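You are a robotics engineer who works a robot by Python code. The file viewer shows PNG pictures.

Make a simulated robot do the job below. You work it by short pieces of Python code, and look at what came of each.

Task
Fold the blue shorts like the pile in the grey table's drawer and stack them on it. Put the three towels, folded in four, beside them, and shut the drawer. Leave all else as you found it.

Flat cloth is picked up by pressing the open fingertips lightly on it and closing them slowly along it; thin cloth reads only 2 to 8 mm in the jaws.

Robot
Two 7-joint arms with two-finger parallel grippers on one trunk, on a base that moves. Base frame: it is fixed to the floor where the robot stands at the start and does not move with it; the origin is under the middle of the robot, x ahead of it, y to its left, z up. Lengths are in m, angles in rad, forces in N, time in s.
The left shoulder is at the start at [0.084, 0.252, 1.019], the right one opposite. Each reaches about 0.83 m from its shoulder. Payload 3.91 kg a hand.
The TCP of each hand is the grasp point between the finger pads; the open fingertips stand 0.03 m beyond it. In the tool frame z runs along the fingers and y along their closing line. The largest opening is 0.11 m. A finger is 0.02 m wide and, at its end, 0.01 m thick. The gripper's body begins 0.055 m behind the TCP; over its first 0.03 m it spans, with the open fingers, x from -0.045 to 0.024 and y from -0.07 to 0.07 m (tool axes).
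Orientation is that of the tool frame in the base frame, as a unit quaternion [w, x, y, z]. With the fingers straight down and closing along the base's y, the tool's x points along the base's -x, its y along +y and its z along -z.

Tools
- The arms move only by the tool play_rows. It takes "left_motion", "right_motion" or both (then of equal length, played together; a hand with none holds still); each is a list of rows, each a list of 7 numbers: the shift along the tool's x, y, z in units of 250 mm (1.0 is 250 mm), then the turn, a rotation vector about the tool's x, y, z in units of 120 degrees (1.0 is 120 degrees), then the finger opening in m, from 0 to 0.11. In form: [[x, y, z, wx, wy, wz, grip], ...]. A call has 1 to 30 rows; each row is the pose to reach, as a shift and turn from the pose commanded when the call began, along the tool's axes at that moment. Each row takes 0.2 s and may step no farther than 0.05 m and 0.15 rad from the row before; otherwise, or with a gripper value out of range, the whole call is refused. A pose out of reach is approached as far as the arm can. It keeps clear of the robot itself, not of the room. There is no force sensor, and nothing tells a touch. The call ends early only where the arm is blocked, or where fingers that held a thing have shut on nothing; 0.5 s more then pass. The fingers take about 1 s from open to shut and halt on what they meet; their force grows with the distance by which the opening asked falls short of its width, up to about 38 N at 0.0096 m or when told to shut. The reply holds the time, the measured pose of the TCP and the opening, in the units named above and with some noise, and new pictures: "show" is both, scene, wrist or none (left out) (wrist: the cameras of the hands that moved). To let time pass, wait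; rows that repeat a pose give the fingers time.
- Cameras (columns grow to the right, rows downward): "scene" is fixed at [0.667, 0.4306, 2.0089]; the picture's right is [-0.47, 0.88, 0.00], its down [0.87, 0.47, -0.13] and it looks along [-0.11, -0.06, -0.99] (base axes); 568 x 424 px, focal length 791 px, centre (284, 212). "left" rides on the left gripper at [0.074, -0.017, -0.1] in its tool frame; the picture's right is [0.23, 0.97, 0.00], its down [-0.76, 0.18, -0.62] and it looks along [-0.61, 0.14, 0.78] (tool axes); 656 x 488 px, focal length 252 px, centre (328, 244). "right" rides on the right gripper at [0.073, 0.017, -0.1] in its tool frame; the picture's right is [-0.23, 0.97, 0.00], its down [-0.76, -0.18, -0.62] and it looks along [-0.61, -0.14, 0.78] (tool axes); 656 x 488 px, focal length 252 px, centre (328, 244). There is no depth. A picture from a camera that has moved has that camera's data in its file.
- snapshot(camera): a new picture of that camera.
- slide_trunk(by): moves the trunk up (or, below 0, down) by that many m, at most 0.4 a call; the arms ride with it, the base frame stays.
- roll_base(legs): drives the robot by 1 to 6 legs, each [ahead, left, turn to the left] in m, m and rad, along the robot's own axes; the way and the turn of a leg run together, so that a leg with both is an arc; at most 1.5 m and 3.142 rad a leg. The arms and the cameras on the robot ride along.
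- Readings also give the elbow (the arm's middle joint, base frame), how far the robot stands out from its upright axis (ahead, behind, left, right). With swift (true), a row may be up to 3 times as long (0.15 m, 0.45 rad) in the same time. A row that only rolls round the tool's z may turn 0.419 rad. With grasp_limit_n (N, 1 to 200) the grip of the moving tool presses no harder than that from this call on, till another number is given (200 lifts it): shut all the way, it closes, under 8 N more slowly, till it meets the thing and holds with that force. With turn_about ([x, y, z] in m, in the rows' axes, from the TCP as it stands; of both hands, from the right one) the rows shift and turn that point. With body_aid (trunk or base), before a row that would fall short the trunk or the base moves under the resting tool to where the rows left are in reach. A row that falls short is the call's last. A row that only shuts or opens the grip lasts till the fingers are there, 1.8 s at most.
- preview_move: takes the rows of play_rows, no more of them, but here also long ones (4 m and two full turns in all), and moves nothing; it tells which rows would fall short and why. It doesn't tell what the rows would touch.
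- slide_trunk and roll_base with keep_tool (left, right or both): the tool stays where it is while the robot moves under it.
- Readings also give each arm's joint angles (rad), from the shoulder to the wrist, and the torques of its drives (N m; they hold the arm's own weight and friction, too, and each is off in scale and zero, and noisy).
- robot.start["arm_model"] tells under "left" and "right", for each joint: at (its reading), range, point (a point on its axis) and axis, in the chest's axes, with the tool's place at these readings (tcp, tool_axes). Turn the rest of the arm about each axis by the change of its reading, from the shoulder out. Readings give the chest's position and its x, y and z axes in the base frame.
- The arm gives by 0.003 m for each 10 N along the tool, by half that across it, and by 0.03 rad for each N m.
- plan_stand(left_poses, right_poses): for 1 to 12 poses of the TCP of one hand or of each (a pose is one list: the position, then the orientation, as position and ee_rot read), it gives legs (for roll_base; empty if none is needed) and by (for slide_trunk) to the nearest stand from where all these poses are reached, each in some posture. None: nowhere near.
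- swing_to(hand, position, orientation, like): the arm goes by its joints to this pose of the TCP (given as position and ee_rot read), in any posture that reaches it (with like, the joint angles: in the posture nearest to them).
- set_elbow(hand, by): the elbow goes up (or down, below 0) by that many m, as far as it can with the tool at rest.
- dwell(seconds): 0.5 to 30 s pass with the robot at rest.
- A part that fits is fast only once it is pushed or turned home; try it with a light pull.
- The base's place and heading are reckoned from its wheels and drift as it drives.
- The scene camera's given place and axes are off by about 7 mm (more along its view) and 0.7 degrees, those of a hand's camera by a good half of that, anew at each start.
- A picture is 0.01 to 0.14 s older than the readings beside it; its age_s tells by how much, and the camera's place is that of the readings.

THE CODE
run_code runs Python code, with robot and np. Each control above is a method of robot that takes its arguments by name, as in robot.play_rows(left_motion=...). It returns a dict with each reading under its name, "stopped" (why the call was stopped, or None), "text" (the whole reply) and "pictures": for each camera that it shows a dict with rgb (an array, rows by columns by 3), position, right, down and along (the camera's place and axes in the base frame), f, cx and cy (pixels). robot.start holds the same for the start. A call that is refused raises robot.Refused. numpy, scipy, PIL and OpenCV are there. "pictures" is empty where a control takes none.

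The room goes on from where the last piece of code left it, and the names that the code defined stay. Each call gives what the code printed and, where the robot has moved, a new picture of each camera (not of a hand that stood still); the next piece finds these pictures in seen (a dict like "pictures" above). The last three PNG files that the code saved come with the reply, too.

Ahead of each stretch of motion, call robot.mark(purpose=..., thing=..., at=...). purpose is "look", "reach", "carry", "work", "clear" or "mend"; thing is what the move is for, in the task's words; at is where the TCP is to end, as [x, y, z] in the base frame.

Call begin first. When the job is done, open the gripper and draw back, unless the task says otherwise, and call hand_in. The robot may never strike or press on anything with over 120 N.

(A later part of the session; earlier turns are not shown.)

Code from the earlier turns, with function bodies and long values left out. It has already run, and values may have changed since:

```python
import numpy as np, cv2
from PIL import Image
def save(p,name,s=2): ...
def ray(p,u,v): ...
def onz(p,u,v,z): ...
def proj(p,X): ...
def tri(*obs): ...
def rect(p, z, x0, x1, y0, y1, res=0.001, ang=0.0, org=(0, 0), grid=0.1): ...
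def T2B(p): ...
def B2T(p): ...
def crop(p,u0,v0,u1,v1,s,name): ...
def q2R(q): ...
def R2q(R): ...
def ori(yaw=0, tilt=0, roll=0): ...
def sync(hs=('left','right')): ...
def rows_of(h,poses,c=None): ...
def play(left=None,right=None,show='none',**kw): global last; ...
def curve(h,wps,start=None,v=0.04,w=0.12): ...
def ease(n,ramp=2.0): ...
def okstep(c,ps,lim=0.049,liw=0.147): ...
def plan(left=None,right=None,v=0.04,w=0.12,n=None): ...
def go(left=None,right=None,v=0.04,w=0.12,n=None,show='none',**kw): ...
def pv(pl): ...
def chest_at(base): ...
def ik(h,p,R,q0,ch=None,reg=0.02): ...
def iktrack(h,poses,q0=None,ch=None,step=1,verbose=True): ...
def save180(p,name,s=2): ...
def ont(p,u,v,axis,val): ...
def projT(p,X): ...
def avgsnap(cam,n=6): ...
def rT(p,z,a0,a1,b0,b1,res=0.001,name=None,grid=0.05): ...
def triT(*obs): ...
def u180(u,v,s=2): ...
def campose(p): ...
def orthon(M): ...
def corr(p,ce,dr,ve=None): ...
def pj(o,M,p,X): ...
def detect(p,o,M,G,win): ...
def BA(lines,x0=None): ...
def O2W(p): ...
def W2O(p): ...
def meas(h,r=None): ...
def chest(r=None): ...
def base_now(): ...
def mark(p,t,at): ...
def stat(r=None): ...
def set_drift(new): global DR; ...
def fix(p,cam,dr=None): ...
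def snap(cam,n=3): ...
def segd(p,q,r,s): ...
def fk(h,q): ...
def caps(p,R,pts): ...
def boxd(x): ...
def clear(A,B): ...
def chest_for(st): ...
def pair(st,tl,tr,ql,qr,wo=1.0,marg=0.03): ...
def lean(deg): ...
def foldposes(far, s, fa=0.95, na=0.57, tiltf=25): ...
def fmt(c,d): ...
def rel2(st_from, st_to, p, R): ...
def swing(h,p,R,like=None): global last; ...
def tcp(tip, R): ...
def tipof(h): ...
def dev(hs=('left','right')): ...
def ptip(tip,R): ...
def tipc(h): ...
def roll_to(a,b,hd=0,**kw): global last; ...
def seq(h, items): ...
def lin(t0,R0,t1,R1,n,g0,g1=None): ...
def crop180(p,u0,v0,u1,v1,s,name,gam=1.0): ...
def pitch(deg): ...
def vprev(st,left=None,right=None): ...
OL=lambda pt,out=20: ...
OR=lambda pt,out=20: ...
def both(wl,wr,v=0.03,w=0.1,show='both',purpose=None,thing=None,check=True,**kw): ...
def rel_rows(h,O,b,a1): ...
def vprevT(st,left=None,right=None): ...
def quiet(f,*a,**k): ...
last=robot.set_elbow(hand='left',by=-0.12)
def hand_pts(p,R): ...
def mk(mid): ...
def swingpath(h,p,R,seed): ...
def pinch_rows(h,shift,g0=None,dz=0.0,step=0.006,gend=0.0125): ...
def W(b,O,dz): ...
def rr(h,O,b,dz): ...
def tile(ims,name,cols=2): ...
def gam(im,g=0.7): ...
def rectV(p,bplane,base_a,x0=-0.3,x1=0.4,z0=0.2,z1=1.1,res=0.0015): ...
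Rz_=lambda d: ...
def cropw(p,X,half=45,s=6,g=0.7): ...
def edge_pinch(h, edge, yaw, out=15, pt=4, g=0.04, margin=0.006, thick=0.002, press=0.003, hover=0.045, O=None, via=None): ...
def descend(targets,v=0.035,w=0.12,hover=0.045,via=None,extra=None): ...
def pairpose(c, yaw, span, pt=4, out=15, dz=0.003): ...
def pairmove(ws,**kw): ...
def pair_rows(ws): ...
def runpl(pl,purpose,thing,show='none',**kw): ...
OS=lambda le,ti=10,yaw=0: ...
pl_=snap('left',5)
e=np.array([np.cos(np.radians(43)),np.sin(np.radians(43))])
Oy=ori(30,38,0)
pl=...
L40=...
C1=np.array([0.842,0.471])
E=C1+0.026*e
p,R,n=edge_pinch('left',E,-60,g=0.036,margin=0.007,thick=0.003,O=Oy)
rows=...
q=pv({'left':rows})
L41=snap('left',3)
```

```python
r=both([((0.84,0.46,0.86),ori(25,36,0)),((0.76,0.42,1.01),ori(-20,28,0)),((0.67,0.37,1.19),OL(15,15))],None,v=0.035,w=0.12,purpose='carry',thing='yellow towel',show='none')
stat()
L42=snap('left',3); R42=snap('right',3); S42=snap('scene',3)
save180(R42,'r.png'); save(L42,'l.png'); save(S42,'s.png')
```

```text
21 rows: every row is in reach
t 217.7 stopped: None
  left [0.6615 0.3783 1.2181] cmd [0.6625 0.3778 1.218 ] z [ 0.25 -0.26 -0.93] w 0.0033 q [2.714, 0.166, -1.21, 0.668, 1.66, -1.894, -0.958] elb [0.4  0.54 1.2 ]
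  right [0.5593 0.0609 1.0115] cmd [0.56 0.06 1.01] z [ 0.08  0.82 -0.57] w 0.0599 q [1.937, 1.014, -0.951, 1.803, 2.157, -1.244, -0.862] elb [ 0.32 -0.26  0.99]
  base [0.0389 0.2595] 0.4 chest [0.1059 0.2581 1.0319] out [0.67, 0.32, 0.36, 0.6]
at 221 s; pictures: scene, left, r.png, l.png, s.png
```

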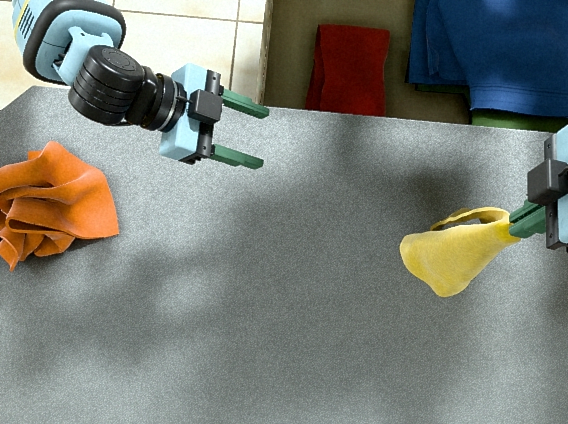

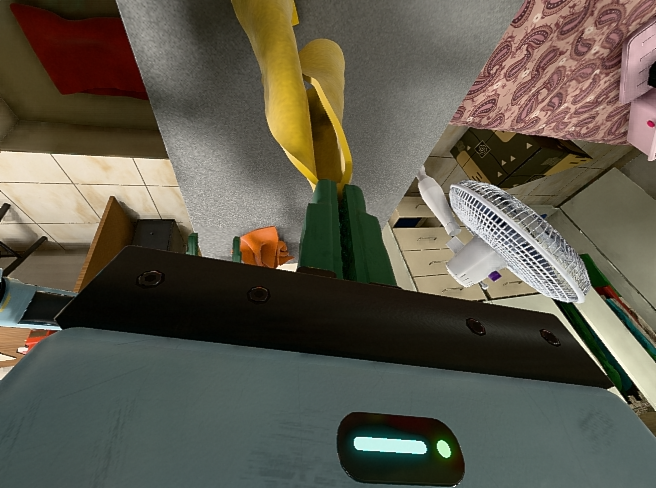

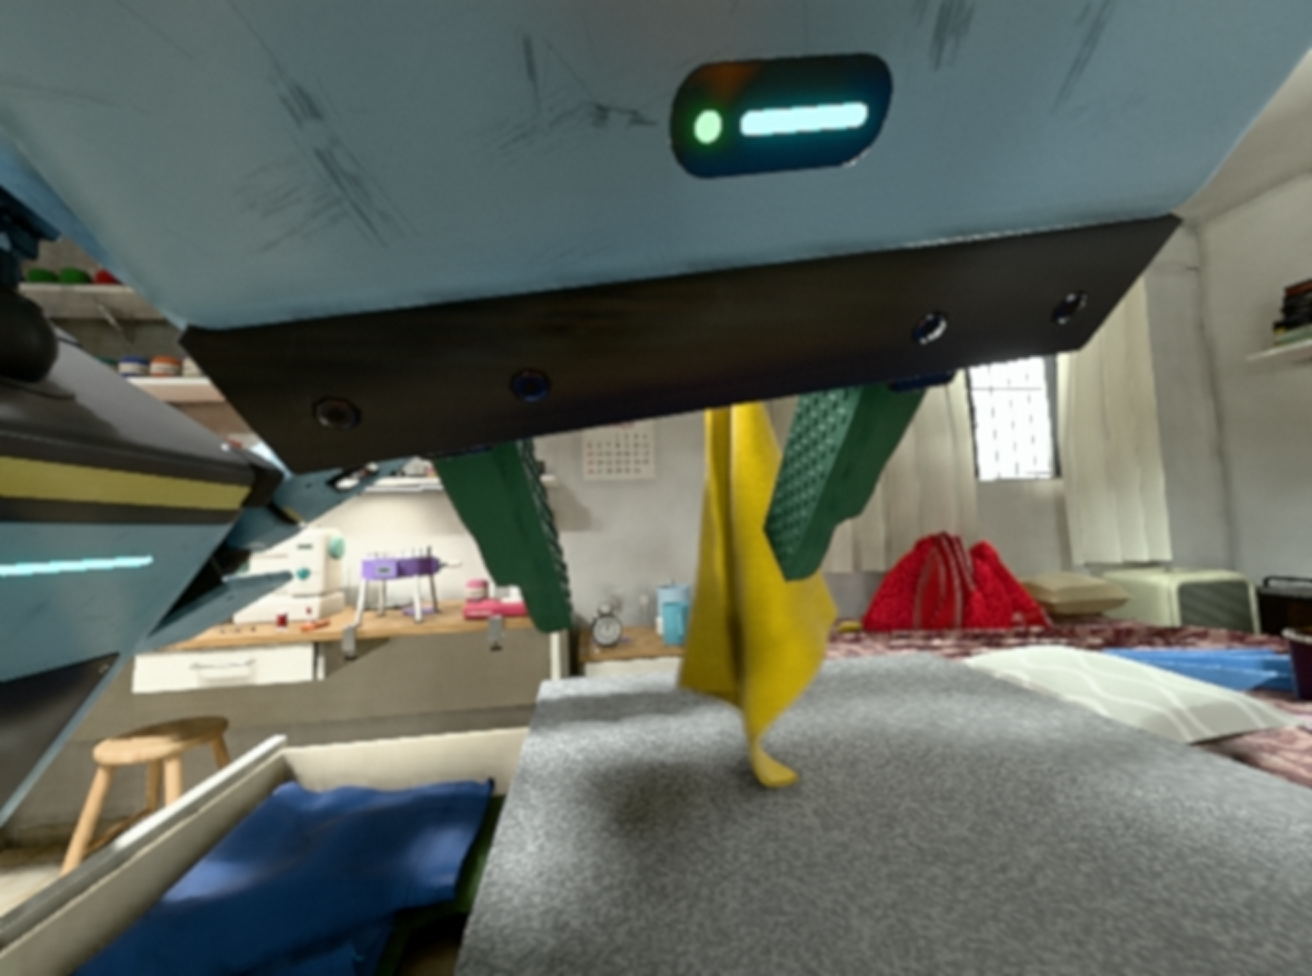

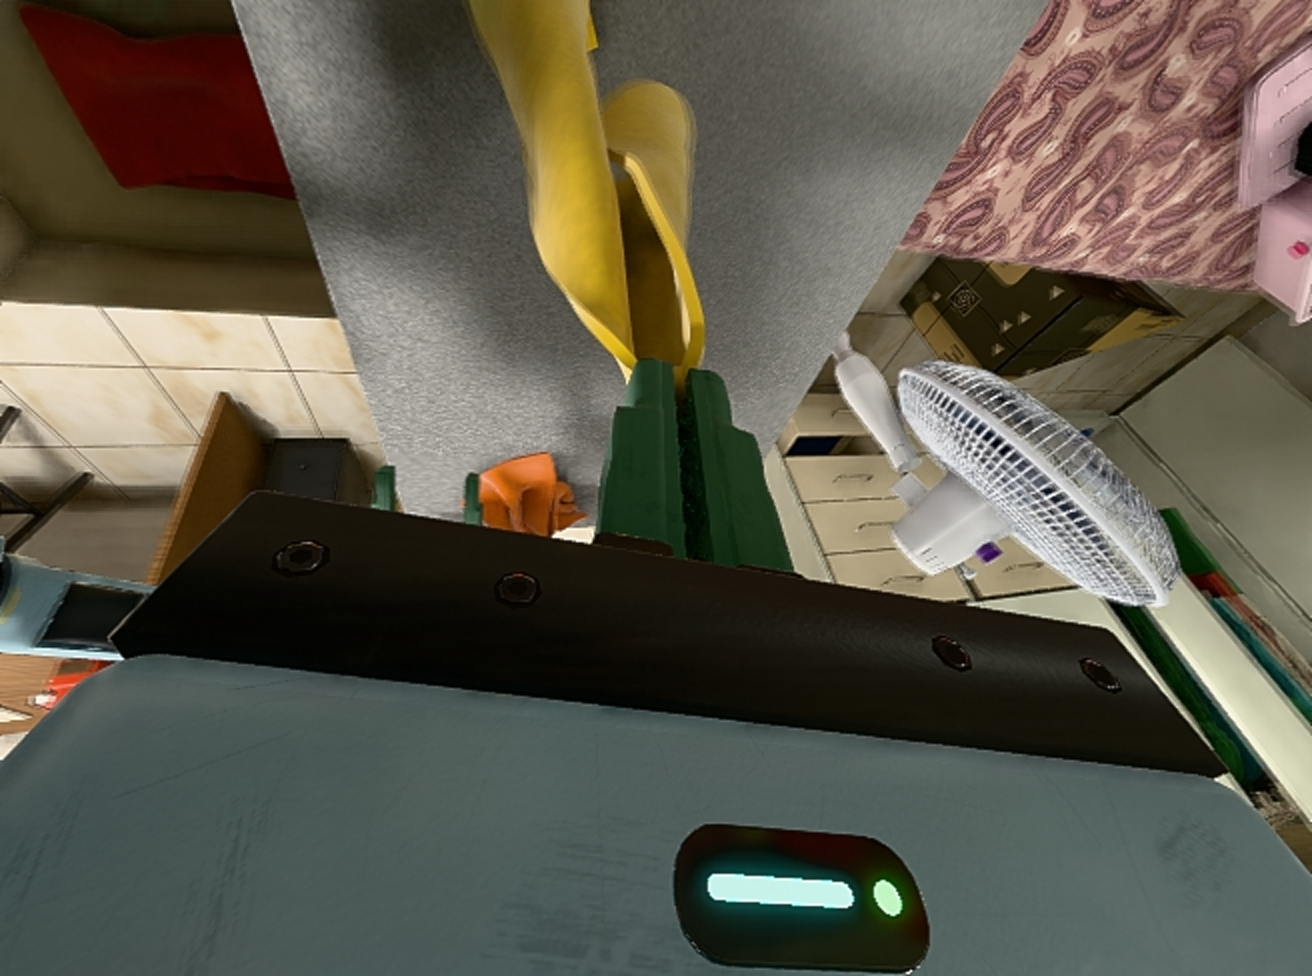

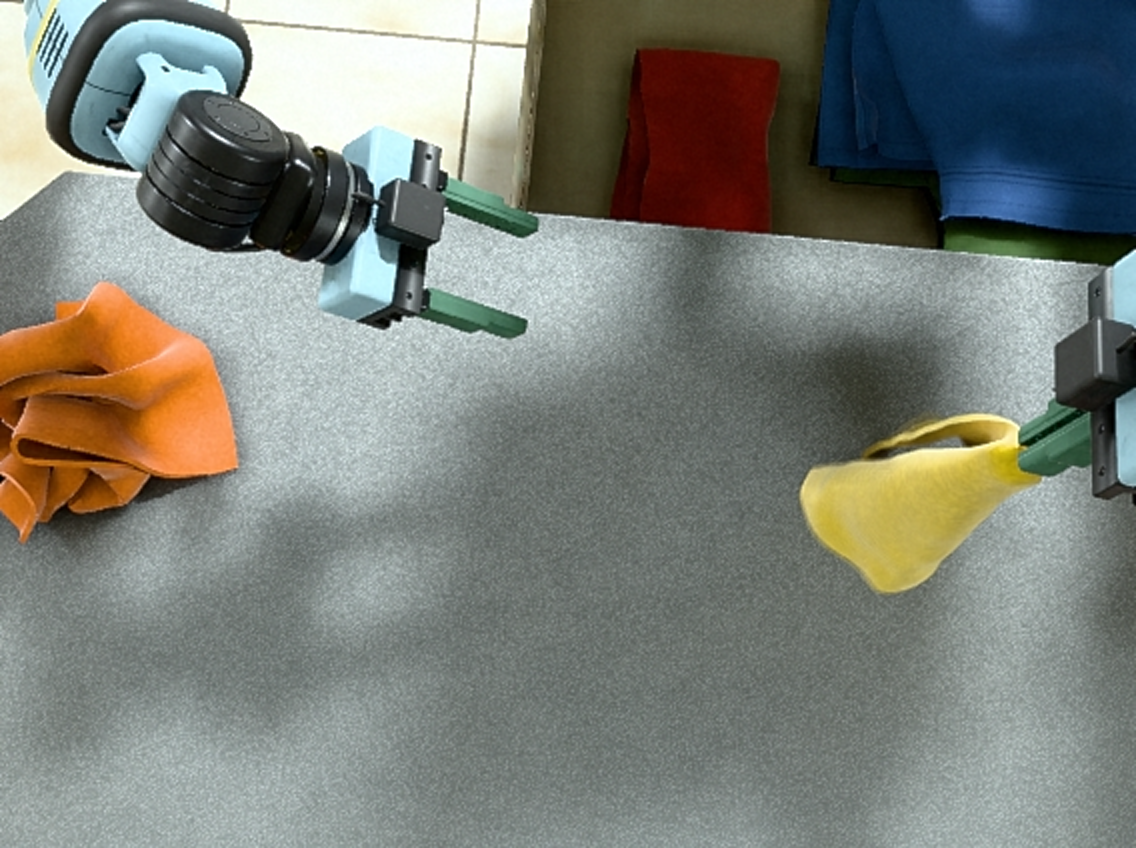

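```python
L43=snap('left',1); R43=snap('right',3); S43=snap('scene',3); L44=snap('left',1)
im=R43['rgb'][::-1,::-1][180:410,300:460]; Image.fromarray(cv2.resize(im,None,fx=5,fy=5,interpolation=cv2.INTER_CUBIC)).save('r.png')
crop(S43,385,190,535,310,8,'s.png')
tile([cv2.resize(x['rgb'][0:200,220:380],None,fx=4,fy=4,interpolation=cv2.INTER_CUBIC) for x in (L43,L44)],'l.png')
```

```text
at 221 s; pictures: r.png, s.png, l.png
```

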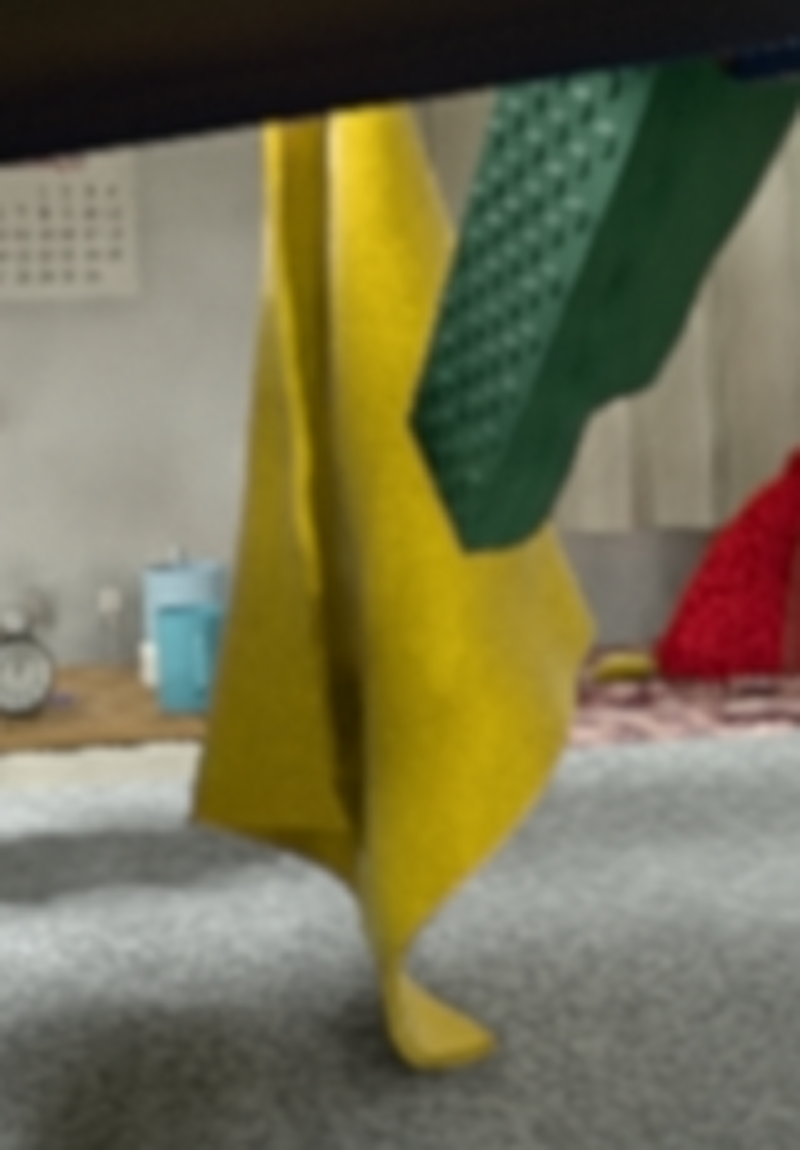

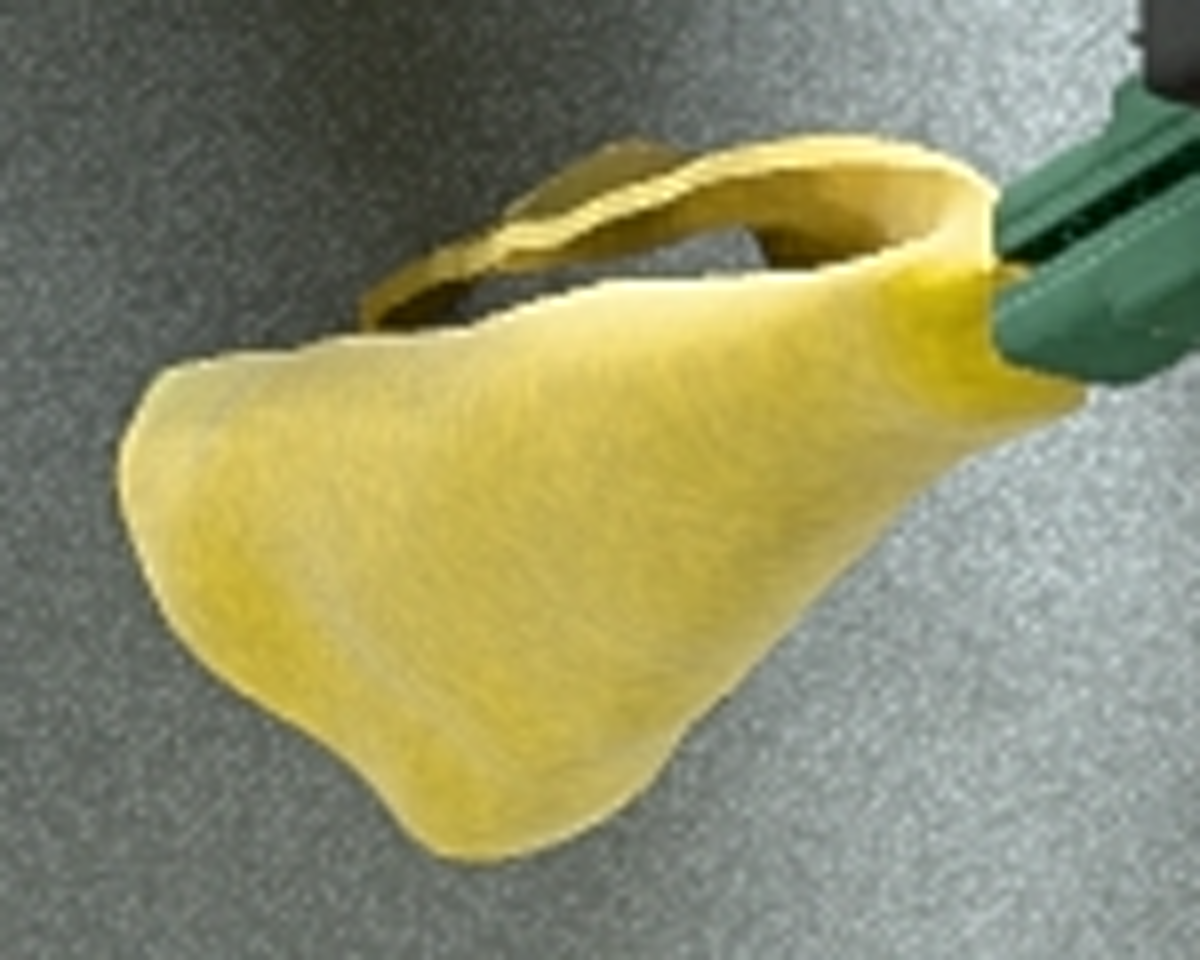

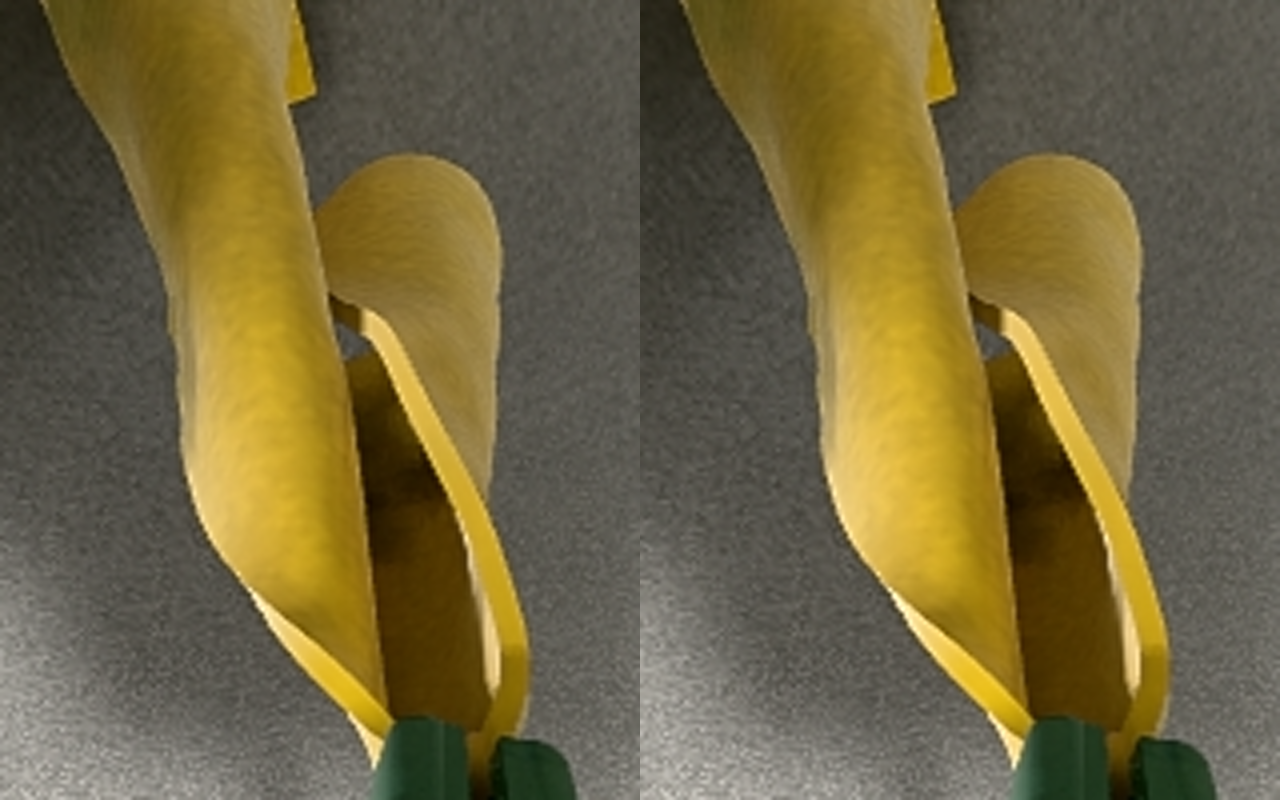

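```python
rc=lambda x,y:(655-(300+x/5),487-(180+y/5))
sc=lambda x,y:(385+x/8,190+y/8)
lc=lambda x,y:(220+x/4,y/4)
for nm,pt in dict(a=(270,130),b=(285,330),c=(315,590),d=(335,780),e=(355,840),f=(197,820),g=(590,635),h=(420,1065),i=(495,1045)).items():
    print(nm,[ont(R43,*rc(*pt),1,b).round(3) for b in (0.32,0.36,0.40)])
for nm,pt in dict(tip=(365,310),k=(500,240),top=(830,135),pc=(640,142),far=(480,860),rt=(120,460),in_=(755,235)).items():
    print(nm,[ont(S43,*sc(*pt),2,z).round(3) for z in (0.85,0.95,1.05,1.15)])
for a_ in ((315,590),(335,780),(355,840),(197,820)):
    for s_ in ((365,310),(640,142),(500,240)):
        print(a_,s_,triT((R43,*rc(*a_)),(S43,*sc(*s_))))
```

```text
a [array([0.633, 0.32 , 1.095]), array([0.643, 0.36 , 1.104]), array([0.653, 0.4  , 1.113])]
b [array([0.634, 0.32 , 1.031]), array([0.644, 0.36 , 1.033]), array([0.654, 0.4  , 1.036])]
c [array([0.639, 0.32 , 0.95 ]), array([0.649, 0.36 , 0.944]), array([0.66 , 0.4  , 0.938])]
d [array([0.642, 0.32 , 0.892]), array([0.652, 0.36 , 0.88 ]), array([0.663, 0.4  , 0.868])]
e [array([0.647, 0.32 , 0.874]), array([0.658, 0.36 , 0.86 ]), array([0.669, 0.4  , 0.846])]
f [array([0.598, 0.32 , 0.884]), array([0.604, 0.36 , 0.871]), array([0.61 , 0.4  , 0.858])]
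g [array([0.727, 0.32 , 0.93 ]), array([0.747, 0.36 , 0.921]), array([0.766, 0.4  , 0.913])]
h [array([0.662, 0.32 , 0.805]), array([0.675, 0.36 , 0.784]), array([0.688, 0.4  , 0.763])]
i [array([0.687, 0.32 , 0.809]), array([0.702, 0.36 , 0.788]), array([0.717, 0.4  , 0.767])]
tip [array([0.641, 0.336, 0.85 ]), array([0.652, 0.319, 0.95 ]), array([0.664, 0.302, 1.05 ]), array([0.676, 0.285, 1.15 ])]
k [array([0.625, 0.36 , 0.85 ]), array([0.639, 0.341, 0.95 ]), array([0.652, 0.322, 1.05 ]), array([0.665, 0.303, 1.15 ])]
top [array([0.6 , 0.42, 0.85]), array([0.616, 0.396, 0.95 ]), array([0.631, 0.372, 1.05 ]), array([0.646, 0.348, 1.15 ])]
pc [array([0.605, 0.385, 0.85 ]), array([0.62 , 0.364, 0.95 ]), array([0.635, 0.343, 1.05 ]), array([0.649, 0.322, 1.15 ])]
far [array([0.74 , 0.364, 0.85 ]), array([0.743, 0.345, 0.95 ]), array([0.746, 0.325, 1.05 ]), array([0.75 , 0.306, 1.15 ])]
rt [array([0.672, 0.293, 0.85 ]), array([0.681, 0.28 , 0.95 ]), array([0.691, 0.267, 1.05 ]), array([0.7  , 0.254, 1.15 ])]
in_ [array([0.62 , 0.407, 0.85 ]), array([0.634, 0.384, 0.95 ]), array([0.647, 0.361, 1.05 ]), array([0.661, 0.338, 1.15 ])]
(315, 590) (365, 310) (array([0.646 , 0.3217, 0.9483]), [0.0065, 0.0065])
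(315, 590) (640, 142) (array([0.634 , 0.3598, 0.9474]), [0.015, 0.015])
(315, 590) (500, 240) (array([0.6412, 0.341 , 0.9473]), [0.0031, 0.0031])
(335, 780) (365, 310) (array([0.6447, 0.3301, 0.8888]), [0.0005, 0.0005])
(335, 780) (640, 142) (array([0.6317, 0.37  , 0.8836]), [0.0228, 0.0228])
(335, 780) (500, 240) (array([0.6396, 0.3504, 0.8855]), [0.0099, 0.0099])
(355, 840) (365, 310) (array([0.6464, 0.3318, 0.8704]), [0.0035, 0.0035])
(355, 840) (640, 142) (array([0.6332, 0.3719, 0.8643]), [0.0275, 0.0275])
(355, 840) (500, 240) (array([0.6411, 0.3523, 0.8665]), [0.0142, 0.0142])
(197, 820) (365, 310) (array([0.6222, 0.3372, 0.8738]), [0.0215, 0.0215])
(197, 820) (640, 142) (array([0.6072, 0.3821, 0.8639]), [0.0003, 0.0003])
(197, 820) (500, 240) (array([0.616 , 0.3598, 0.8683]), [0.012, 0.012])
at 221 s; pictures: none, as the robot has not moved
```

```python
r=both(None,[((0.615,0.275,1.06),ori(88,78,0),0.04)],v=0.035,w=0.12,purpose='reach',thing='yellow towel',show='none')
stat()
R45=snap('right',3); S45=snap('scene',3); L45=snap('left',2)
save180(R45,'r.png'); crop(S45,355,160,535,310,6,'s.png')
```

```text
8 rows: every row is in reach
t 223.4 stopped: None
  left [0.6616 0.3779 1.218 ] cmd [0.6625 0.3778 1.218 ] z [ 0.25 -0.26 -0.93] w 0.0033 q [2.714, 0.162, -1.208, 0.661, 1.66, -1.895, -0.967] elb [0.4  0.54 1.2 ]
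  right [0.6137 0.2465 1.0679] cmd [0.614  0.2457 1.0662] z [ 0.03  0.98 -0.21] w 0.0407 q [1.96, 0.539, -0.974, 1.571, 2.159, -0.906, -0.709] elb [ 0.42 -0.14  0.97]
  base [0.0389 0.2595] 0.4 chest [0.106  0.2581 1.0314] out [0.67, 0.32, 0.35, 0.48]
at 223 s; pictures: scene, right, r.png, s.png
```

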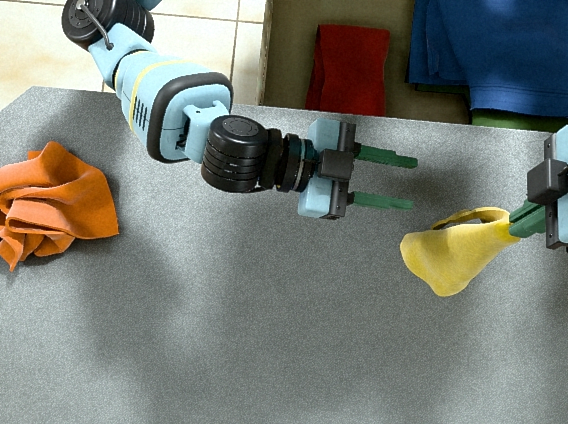

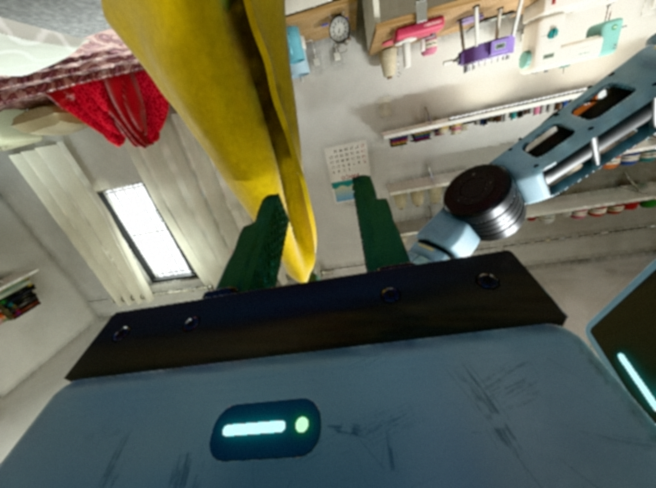

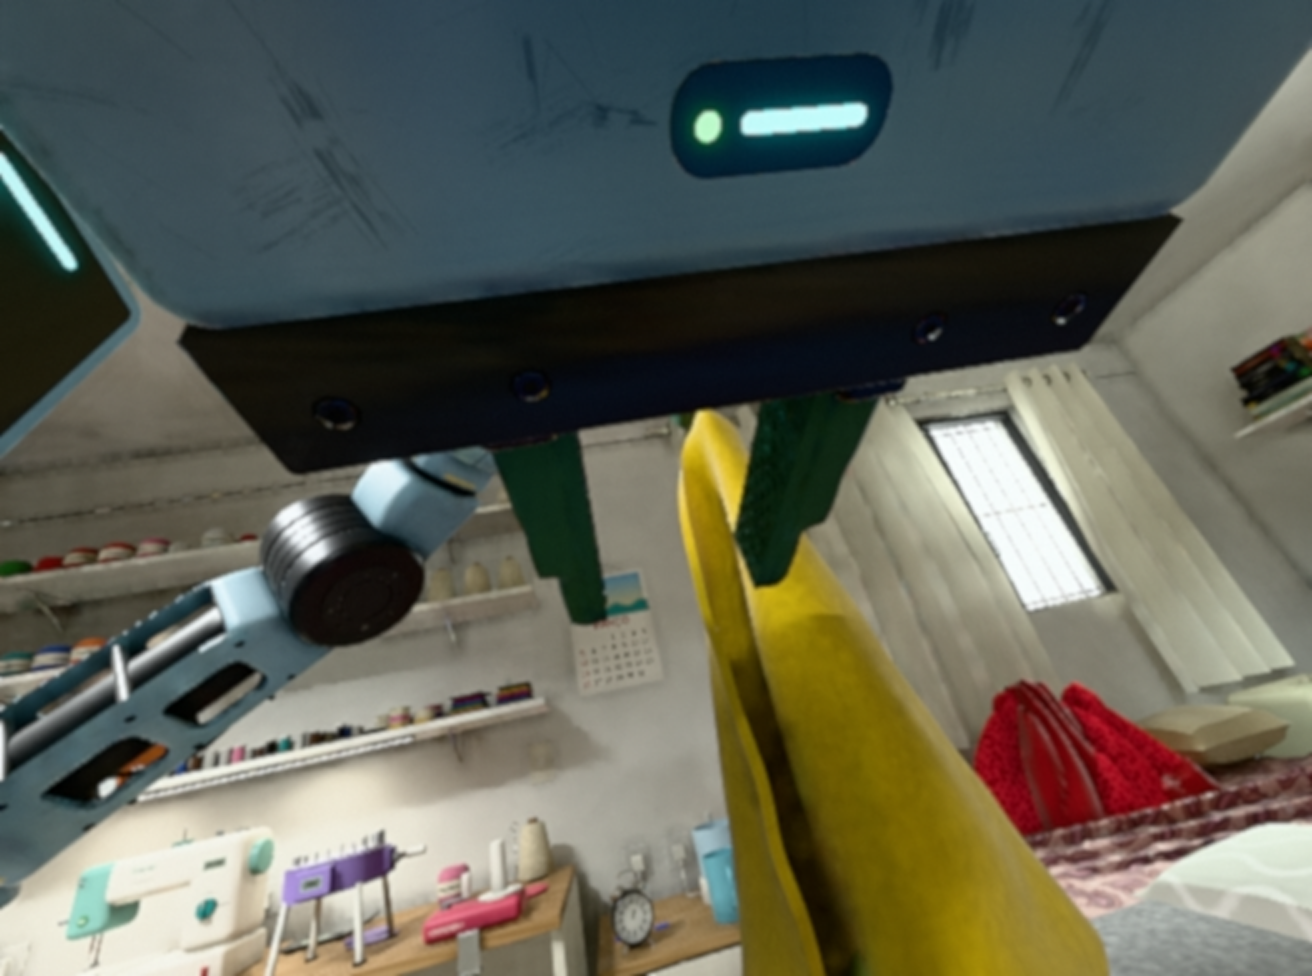

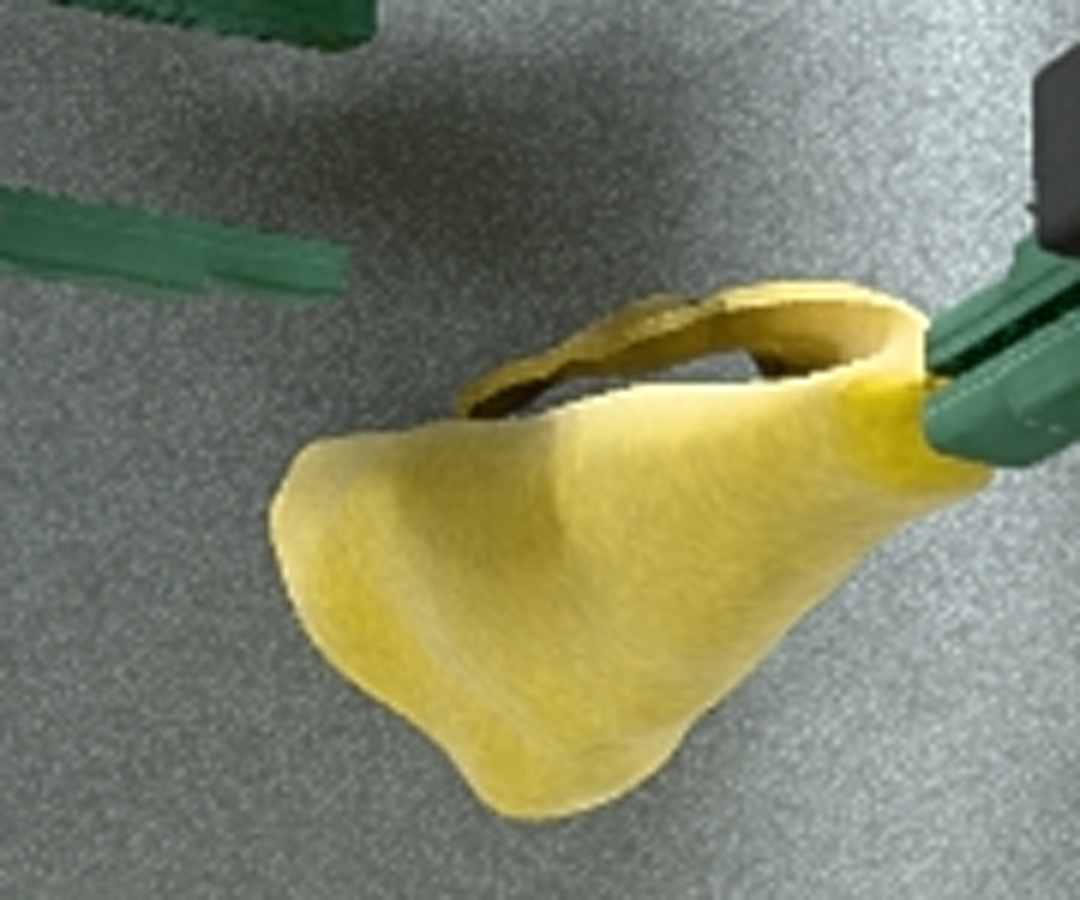

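```python
r2=lambda x,y:(655-x/2,487-y/2)
def dense(pts,n=200):
    pts=np.array(pts,float); s=np.r_[0,np.cumsum(np.linalg.norm(np.diff(pts,axis=0),axis=1))]; t=np.linspace(0,s[-1],n)
    return np.c_[np.interp(t,s,pts[:,0]),np.interp(t,s,pts[:,1])]
e43=dense([rc(*x) for x in [(270,125),(272,240),(285,330),(300,440),(305,520),(315,590),(330,700),(338,780),(352,835)]])
eS=dense([sc(*x) for x in [(985,205),(950,175),(900,155),(830,150),(700,175),(600,205),(500,240),(440,262),(372,310)]])
for pt in [(688,480),(695,560),(712,640),(738,720),(765,790),(785,880),(818,970)]:
    out=[]
    for b in np.arange(0.29,0.42,0.002):
        X=ont(R45,*r2(*pt),1,b)
        d1=np.linalg.norm(e43-np.array(projT(R43,X))[:2],axis=1).min(); d2=np.linalg.norm(eS-np.array(projT(S43,X))[:2],axis=1).min()
        out.append((d1,d2,X))
    i=np.argmin([o[0] for o in out]); j=np.argmin([o[1] for o in out])
    print(pt,'R43',out[i][2].round(3),round(out[i][0],1),'scene',out[j][2].round(3),round(out[j][1],1))
for pt in [(722,480),(742,560),(762,640),(785,720),(803,790),(830,880),(860,970)]:
    print('body',pt,ont(R45,*r2(*pt),1,0.34).round(3))
print(B2T(R45['position']))
for z in (1.03,1.06,1.09): print('finger tip in scene',ont(S45,355+350/6,160+268/6,2,z).round(4))
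print(meas('right')[0]+meas('right')[1].apply([0,0.025,0.03]))
```

```text
(688, 480) R43 [0.631 0.29  1.098] 6.4 scene [0.647 0.348 1.127] 0.2
(695, 560) R43 [0.634 0.326 1.079] 0.0 scene [0.641 0.356 1.088] 0.2
(712, 640) R43 [0.625 0.29  1.042] 1.0 scene [0.638 0.354 1.051] 0.2
(738, 720) R43 [0.626 0.29  1.018] 1.4 scene [0.639 0.348 1.018] 0.2
(765, 790) R43 [0.628 0.29  0.999] 0.9 scene [0.64  0.342 0.993] 0.2
(785, 880) R43 [0.627 0.29  0.979] 2.0 scene [0.639 0.342 0.966] 0.2
(818, 970) R43 [0.629 0.29  0.961] 1.4 scene [0.64  0.338 0.943] 0.3
body (722, 480) [0.661 0.34  1.12 ]
body (742, 560) [0.658 0.34  1.079]
body (762, 640) [0.656 0.34  1.044]
body (785, 720) [0.655 0.34  1.014]
body (803, 790) [0.654 0.34  0.99 ]
body (830, 880) [0.653 0.34  0.963]
body (860, 970) [0.654 0.34  0.939]
[0.5896 0.1297 1.0187]
finger tip in scene [0.6335 0.2823 1.03  ]
finger tip in scene [0.6379 0.2779 1.06  ]
finger tip in scene [0.6423 0.2735 1.09  ]
[0.5896 0.2766 1.0616]
at 223 s; pictures: none, as the robot has not moved
```

```python
Om=ori(88,78,0)
it=[((0.618,0.295,1.064),Om,0.04),((0.621,0.32,1.068),Om,0.04),((0.623,0.34,1.07),Om,0.04),((0.624,0.357,1.07),Om,0.04),((0.623,0.37,1.068),Om,0.04)]
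r=runpl({'right':seq('right',it)},'reach','yellow towel')
R46=snap('right',3); S46=snap('scene',3); L46=snap('left',2)
save180(R46,'r.png'); crop(S46,385,160,565,310,6,'s.png'); crop(L46,200,0,420,220,4,'l.png')
```

```text
5 rows: every row is in reach
at 226 s; pictures: scene, right, r.png, s.png, l.png
```

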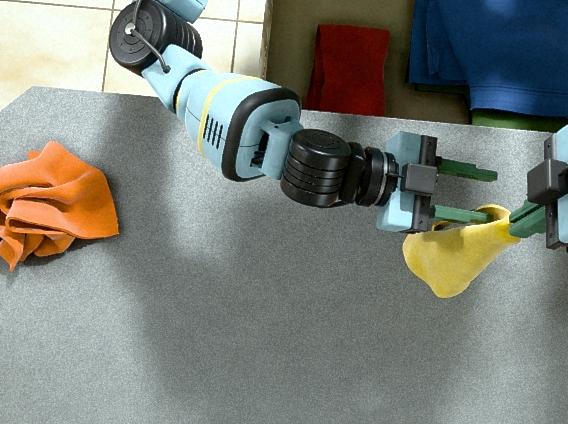

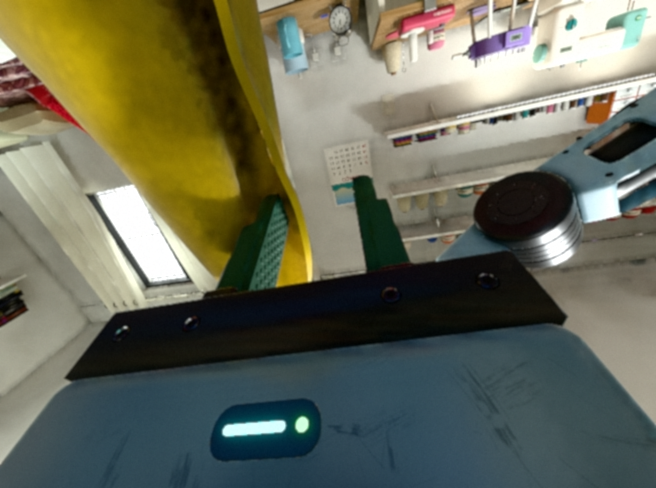

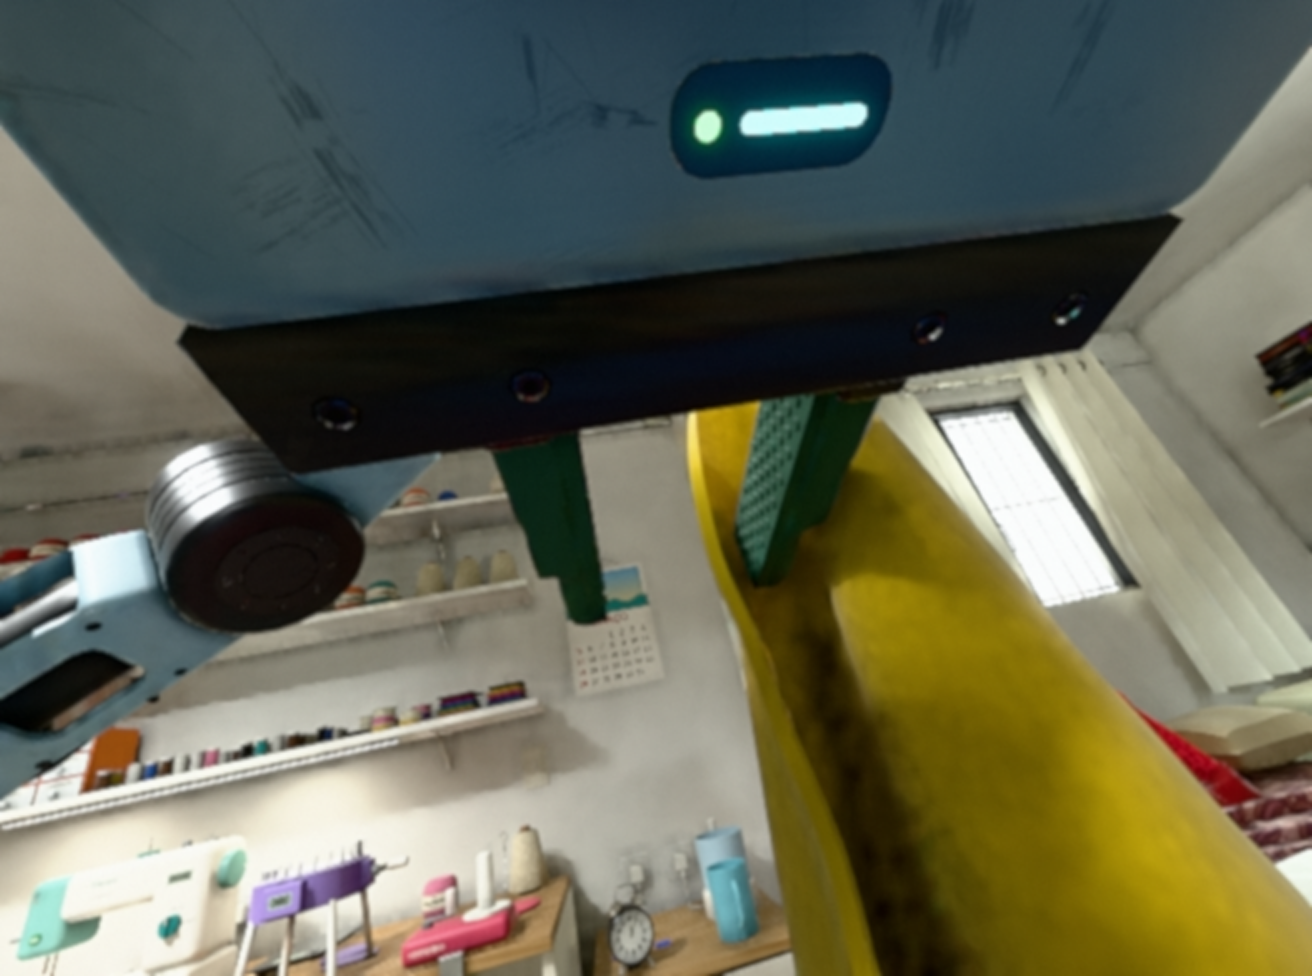

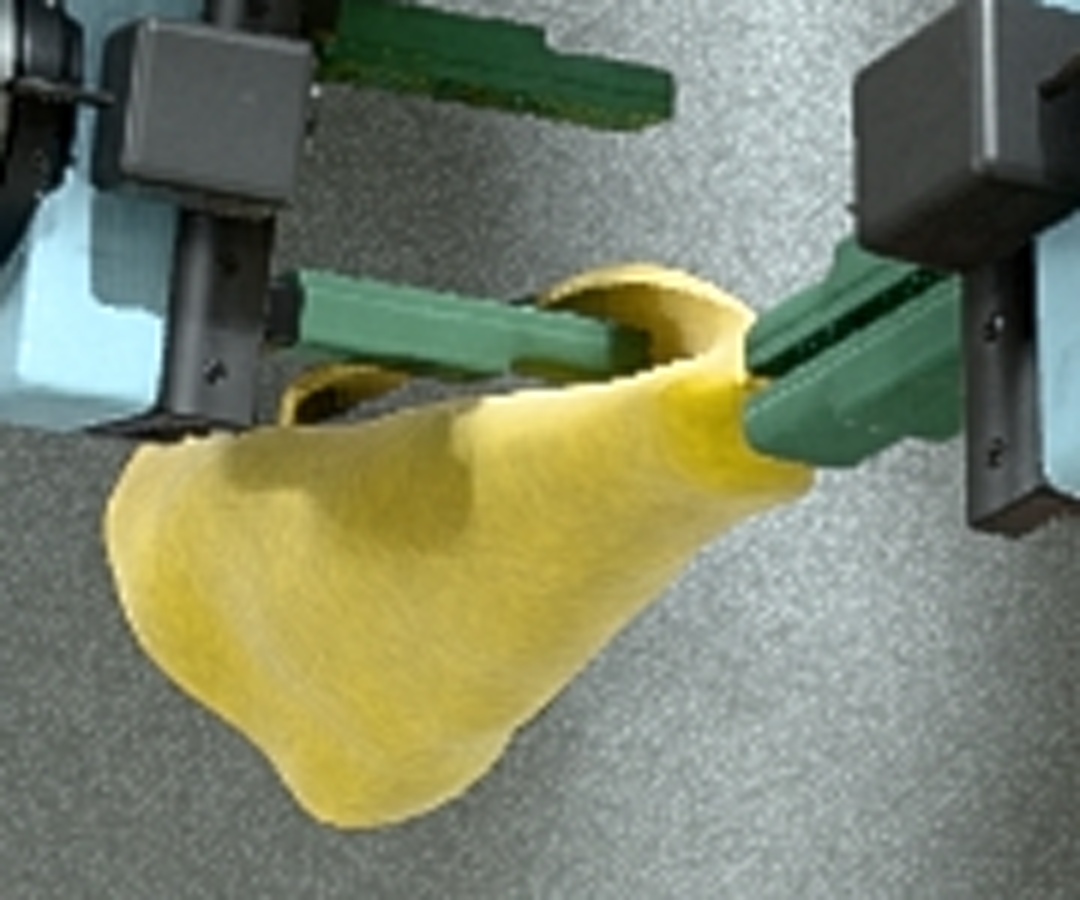

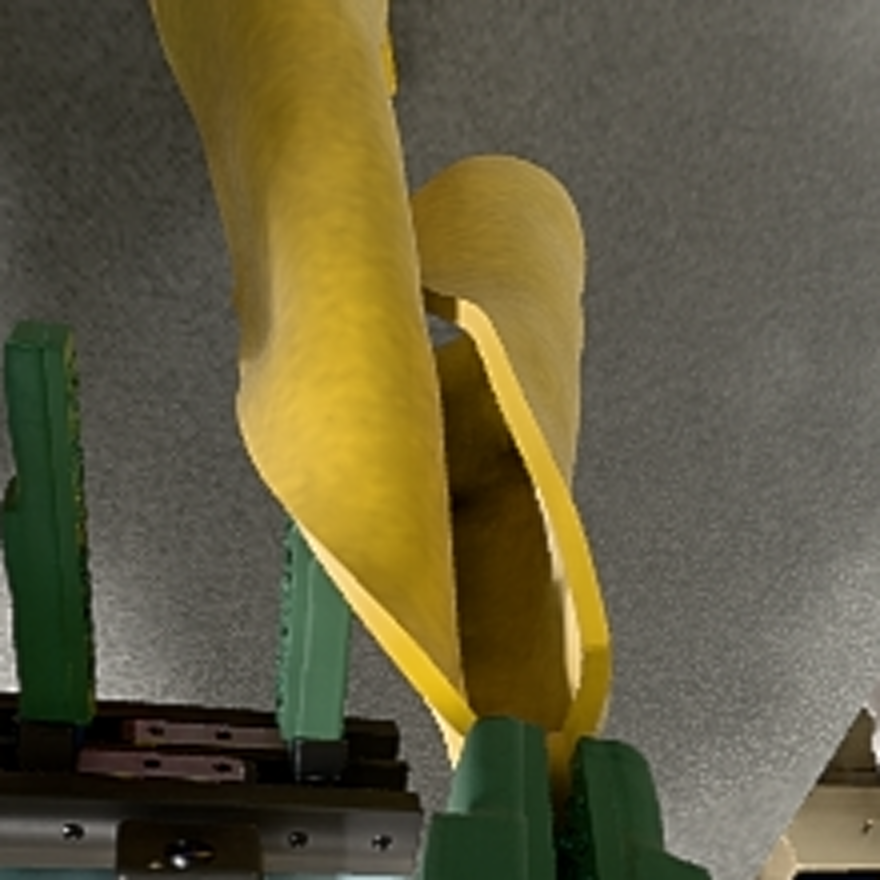

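```python
r=both(None,[((0.616,0.375,1.02),ori(92,76,0),0.032),((0.606,0.37,0.97),ori(96,74,0),0.026),((0.600,0.364,0.925),ori(98,72,0),0.022)],v=0.022,w=0.1,purpose='reach',thing='yellow towel',show='none')
stat()
R47=snap('right',3); S47=snap('scene',3); L47=snap('left',2)
save180(R47,'r.png'); crop(S47,355,130,535,310,6,'s.png'); crop(L47,160,0,400,220,4,'l.png')
```

```text
8 rows: every row is in reach
t 227.9 stopped: None
  left [0.6618 0.3783 1.2178] cmd [0.6625 0.3778 1.218 ] z [ 0.25 -0.26 -0.93] w 0.0033 q [2.712, 0.164, -1.208, 0.665, 1.662, -1.895, -0.965] elb [0.4  0.54 1.2 ]
  right [0.6033 0.3367 0.9351] cmd [0.604  0.3357 0.9343] z [-0.13  0.94 -0.31] w 0.0237 q [1.824, 0.316, -1.103, 1.403, 2.101, -0.942, -0.949] elb [ 0.43 -0.07  0.92]
  base [0.0389 0.2595] 0.4 chest [0.1061 0.2582 1.0321] out [0.67, 0.32, 0.35, 0.41]
at 228 s; pictures: scene, right, r.png, s.png, l.png
```

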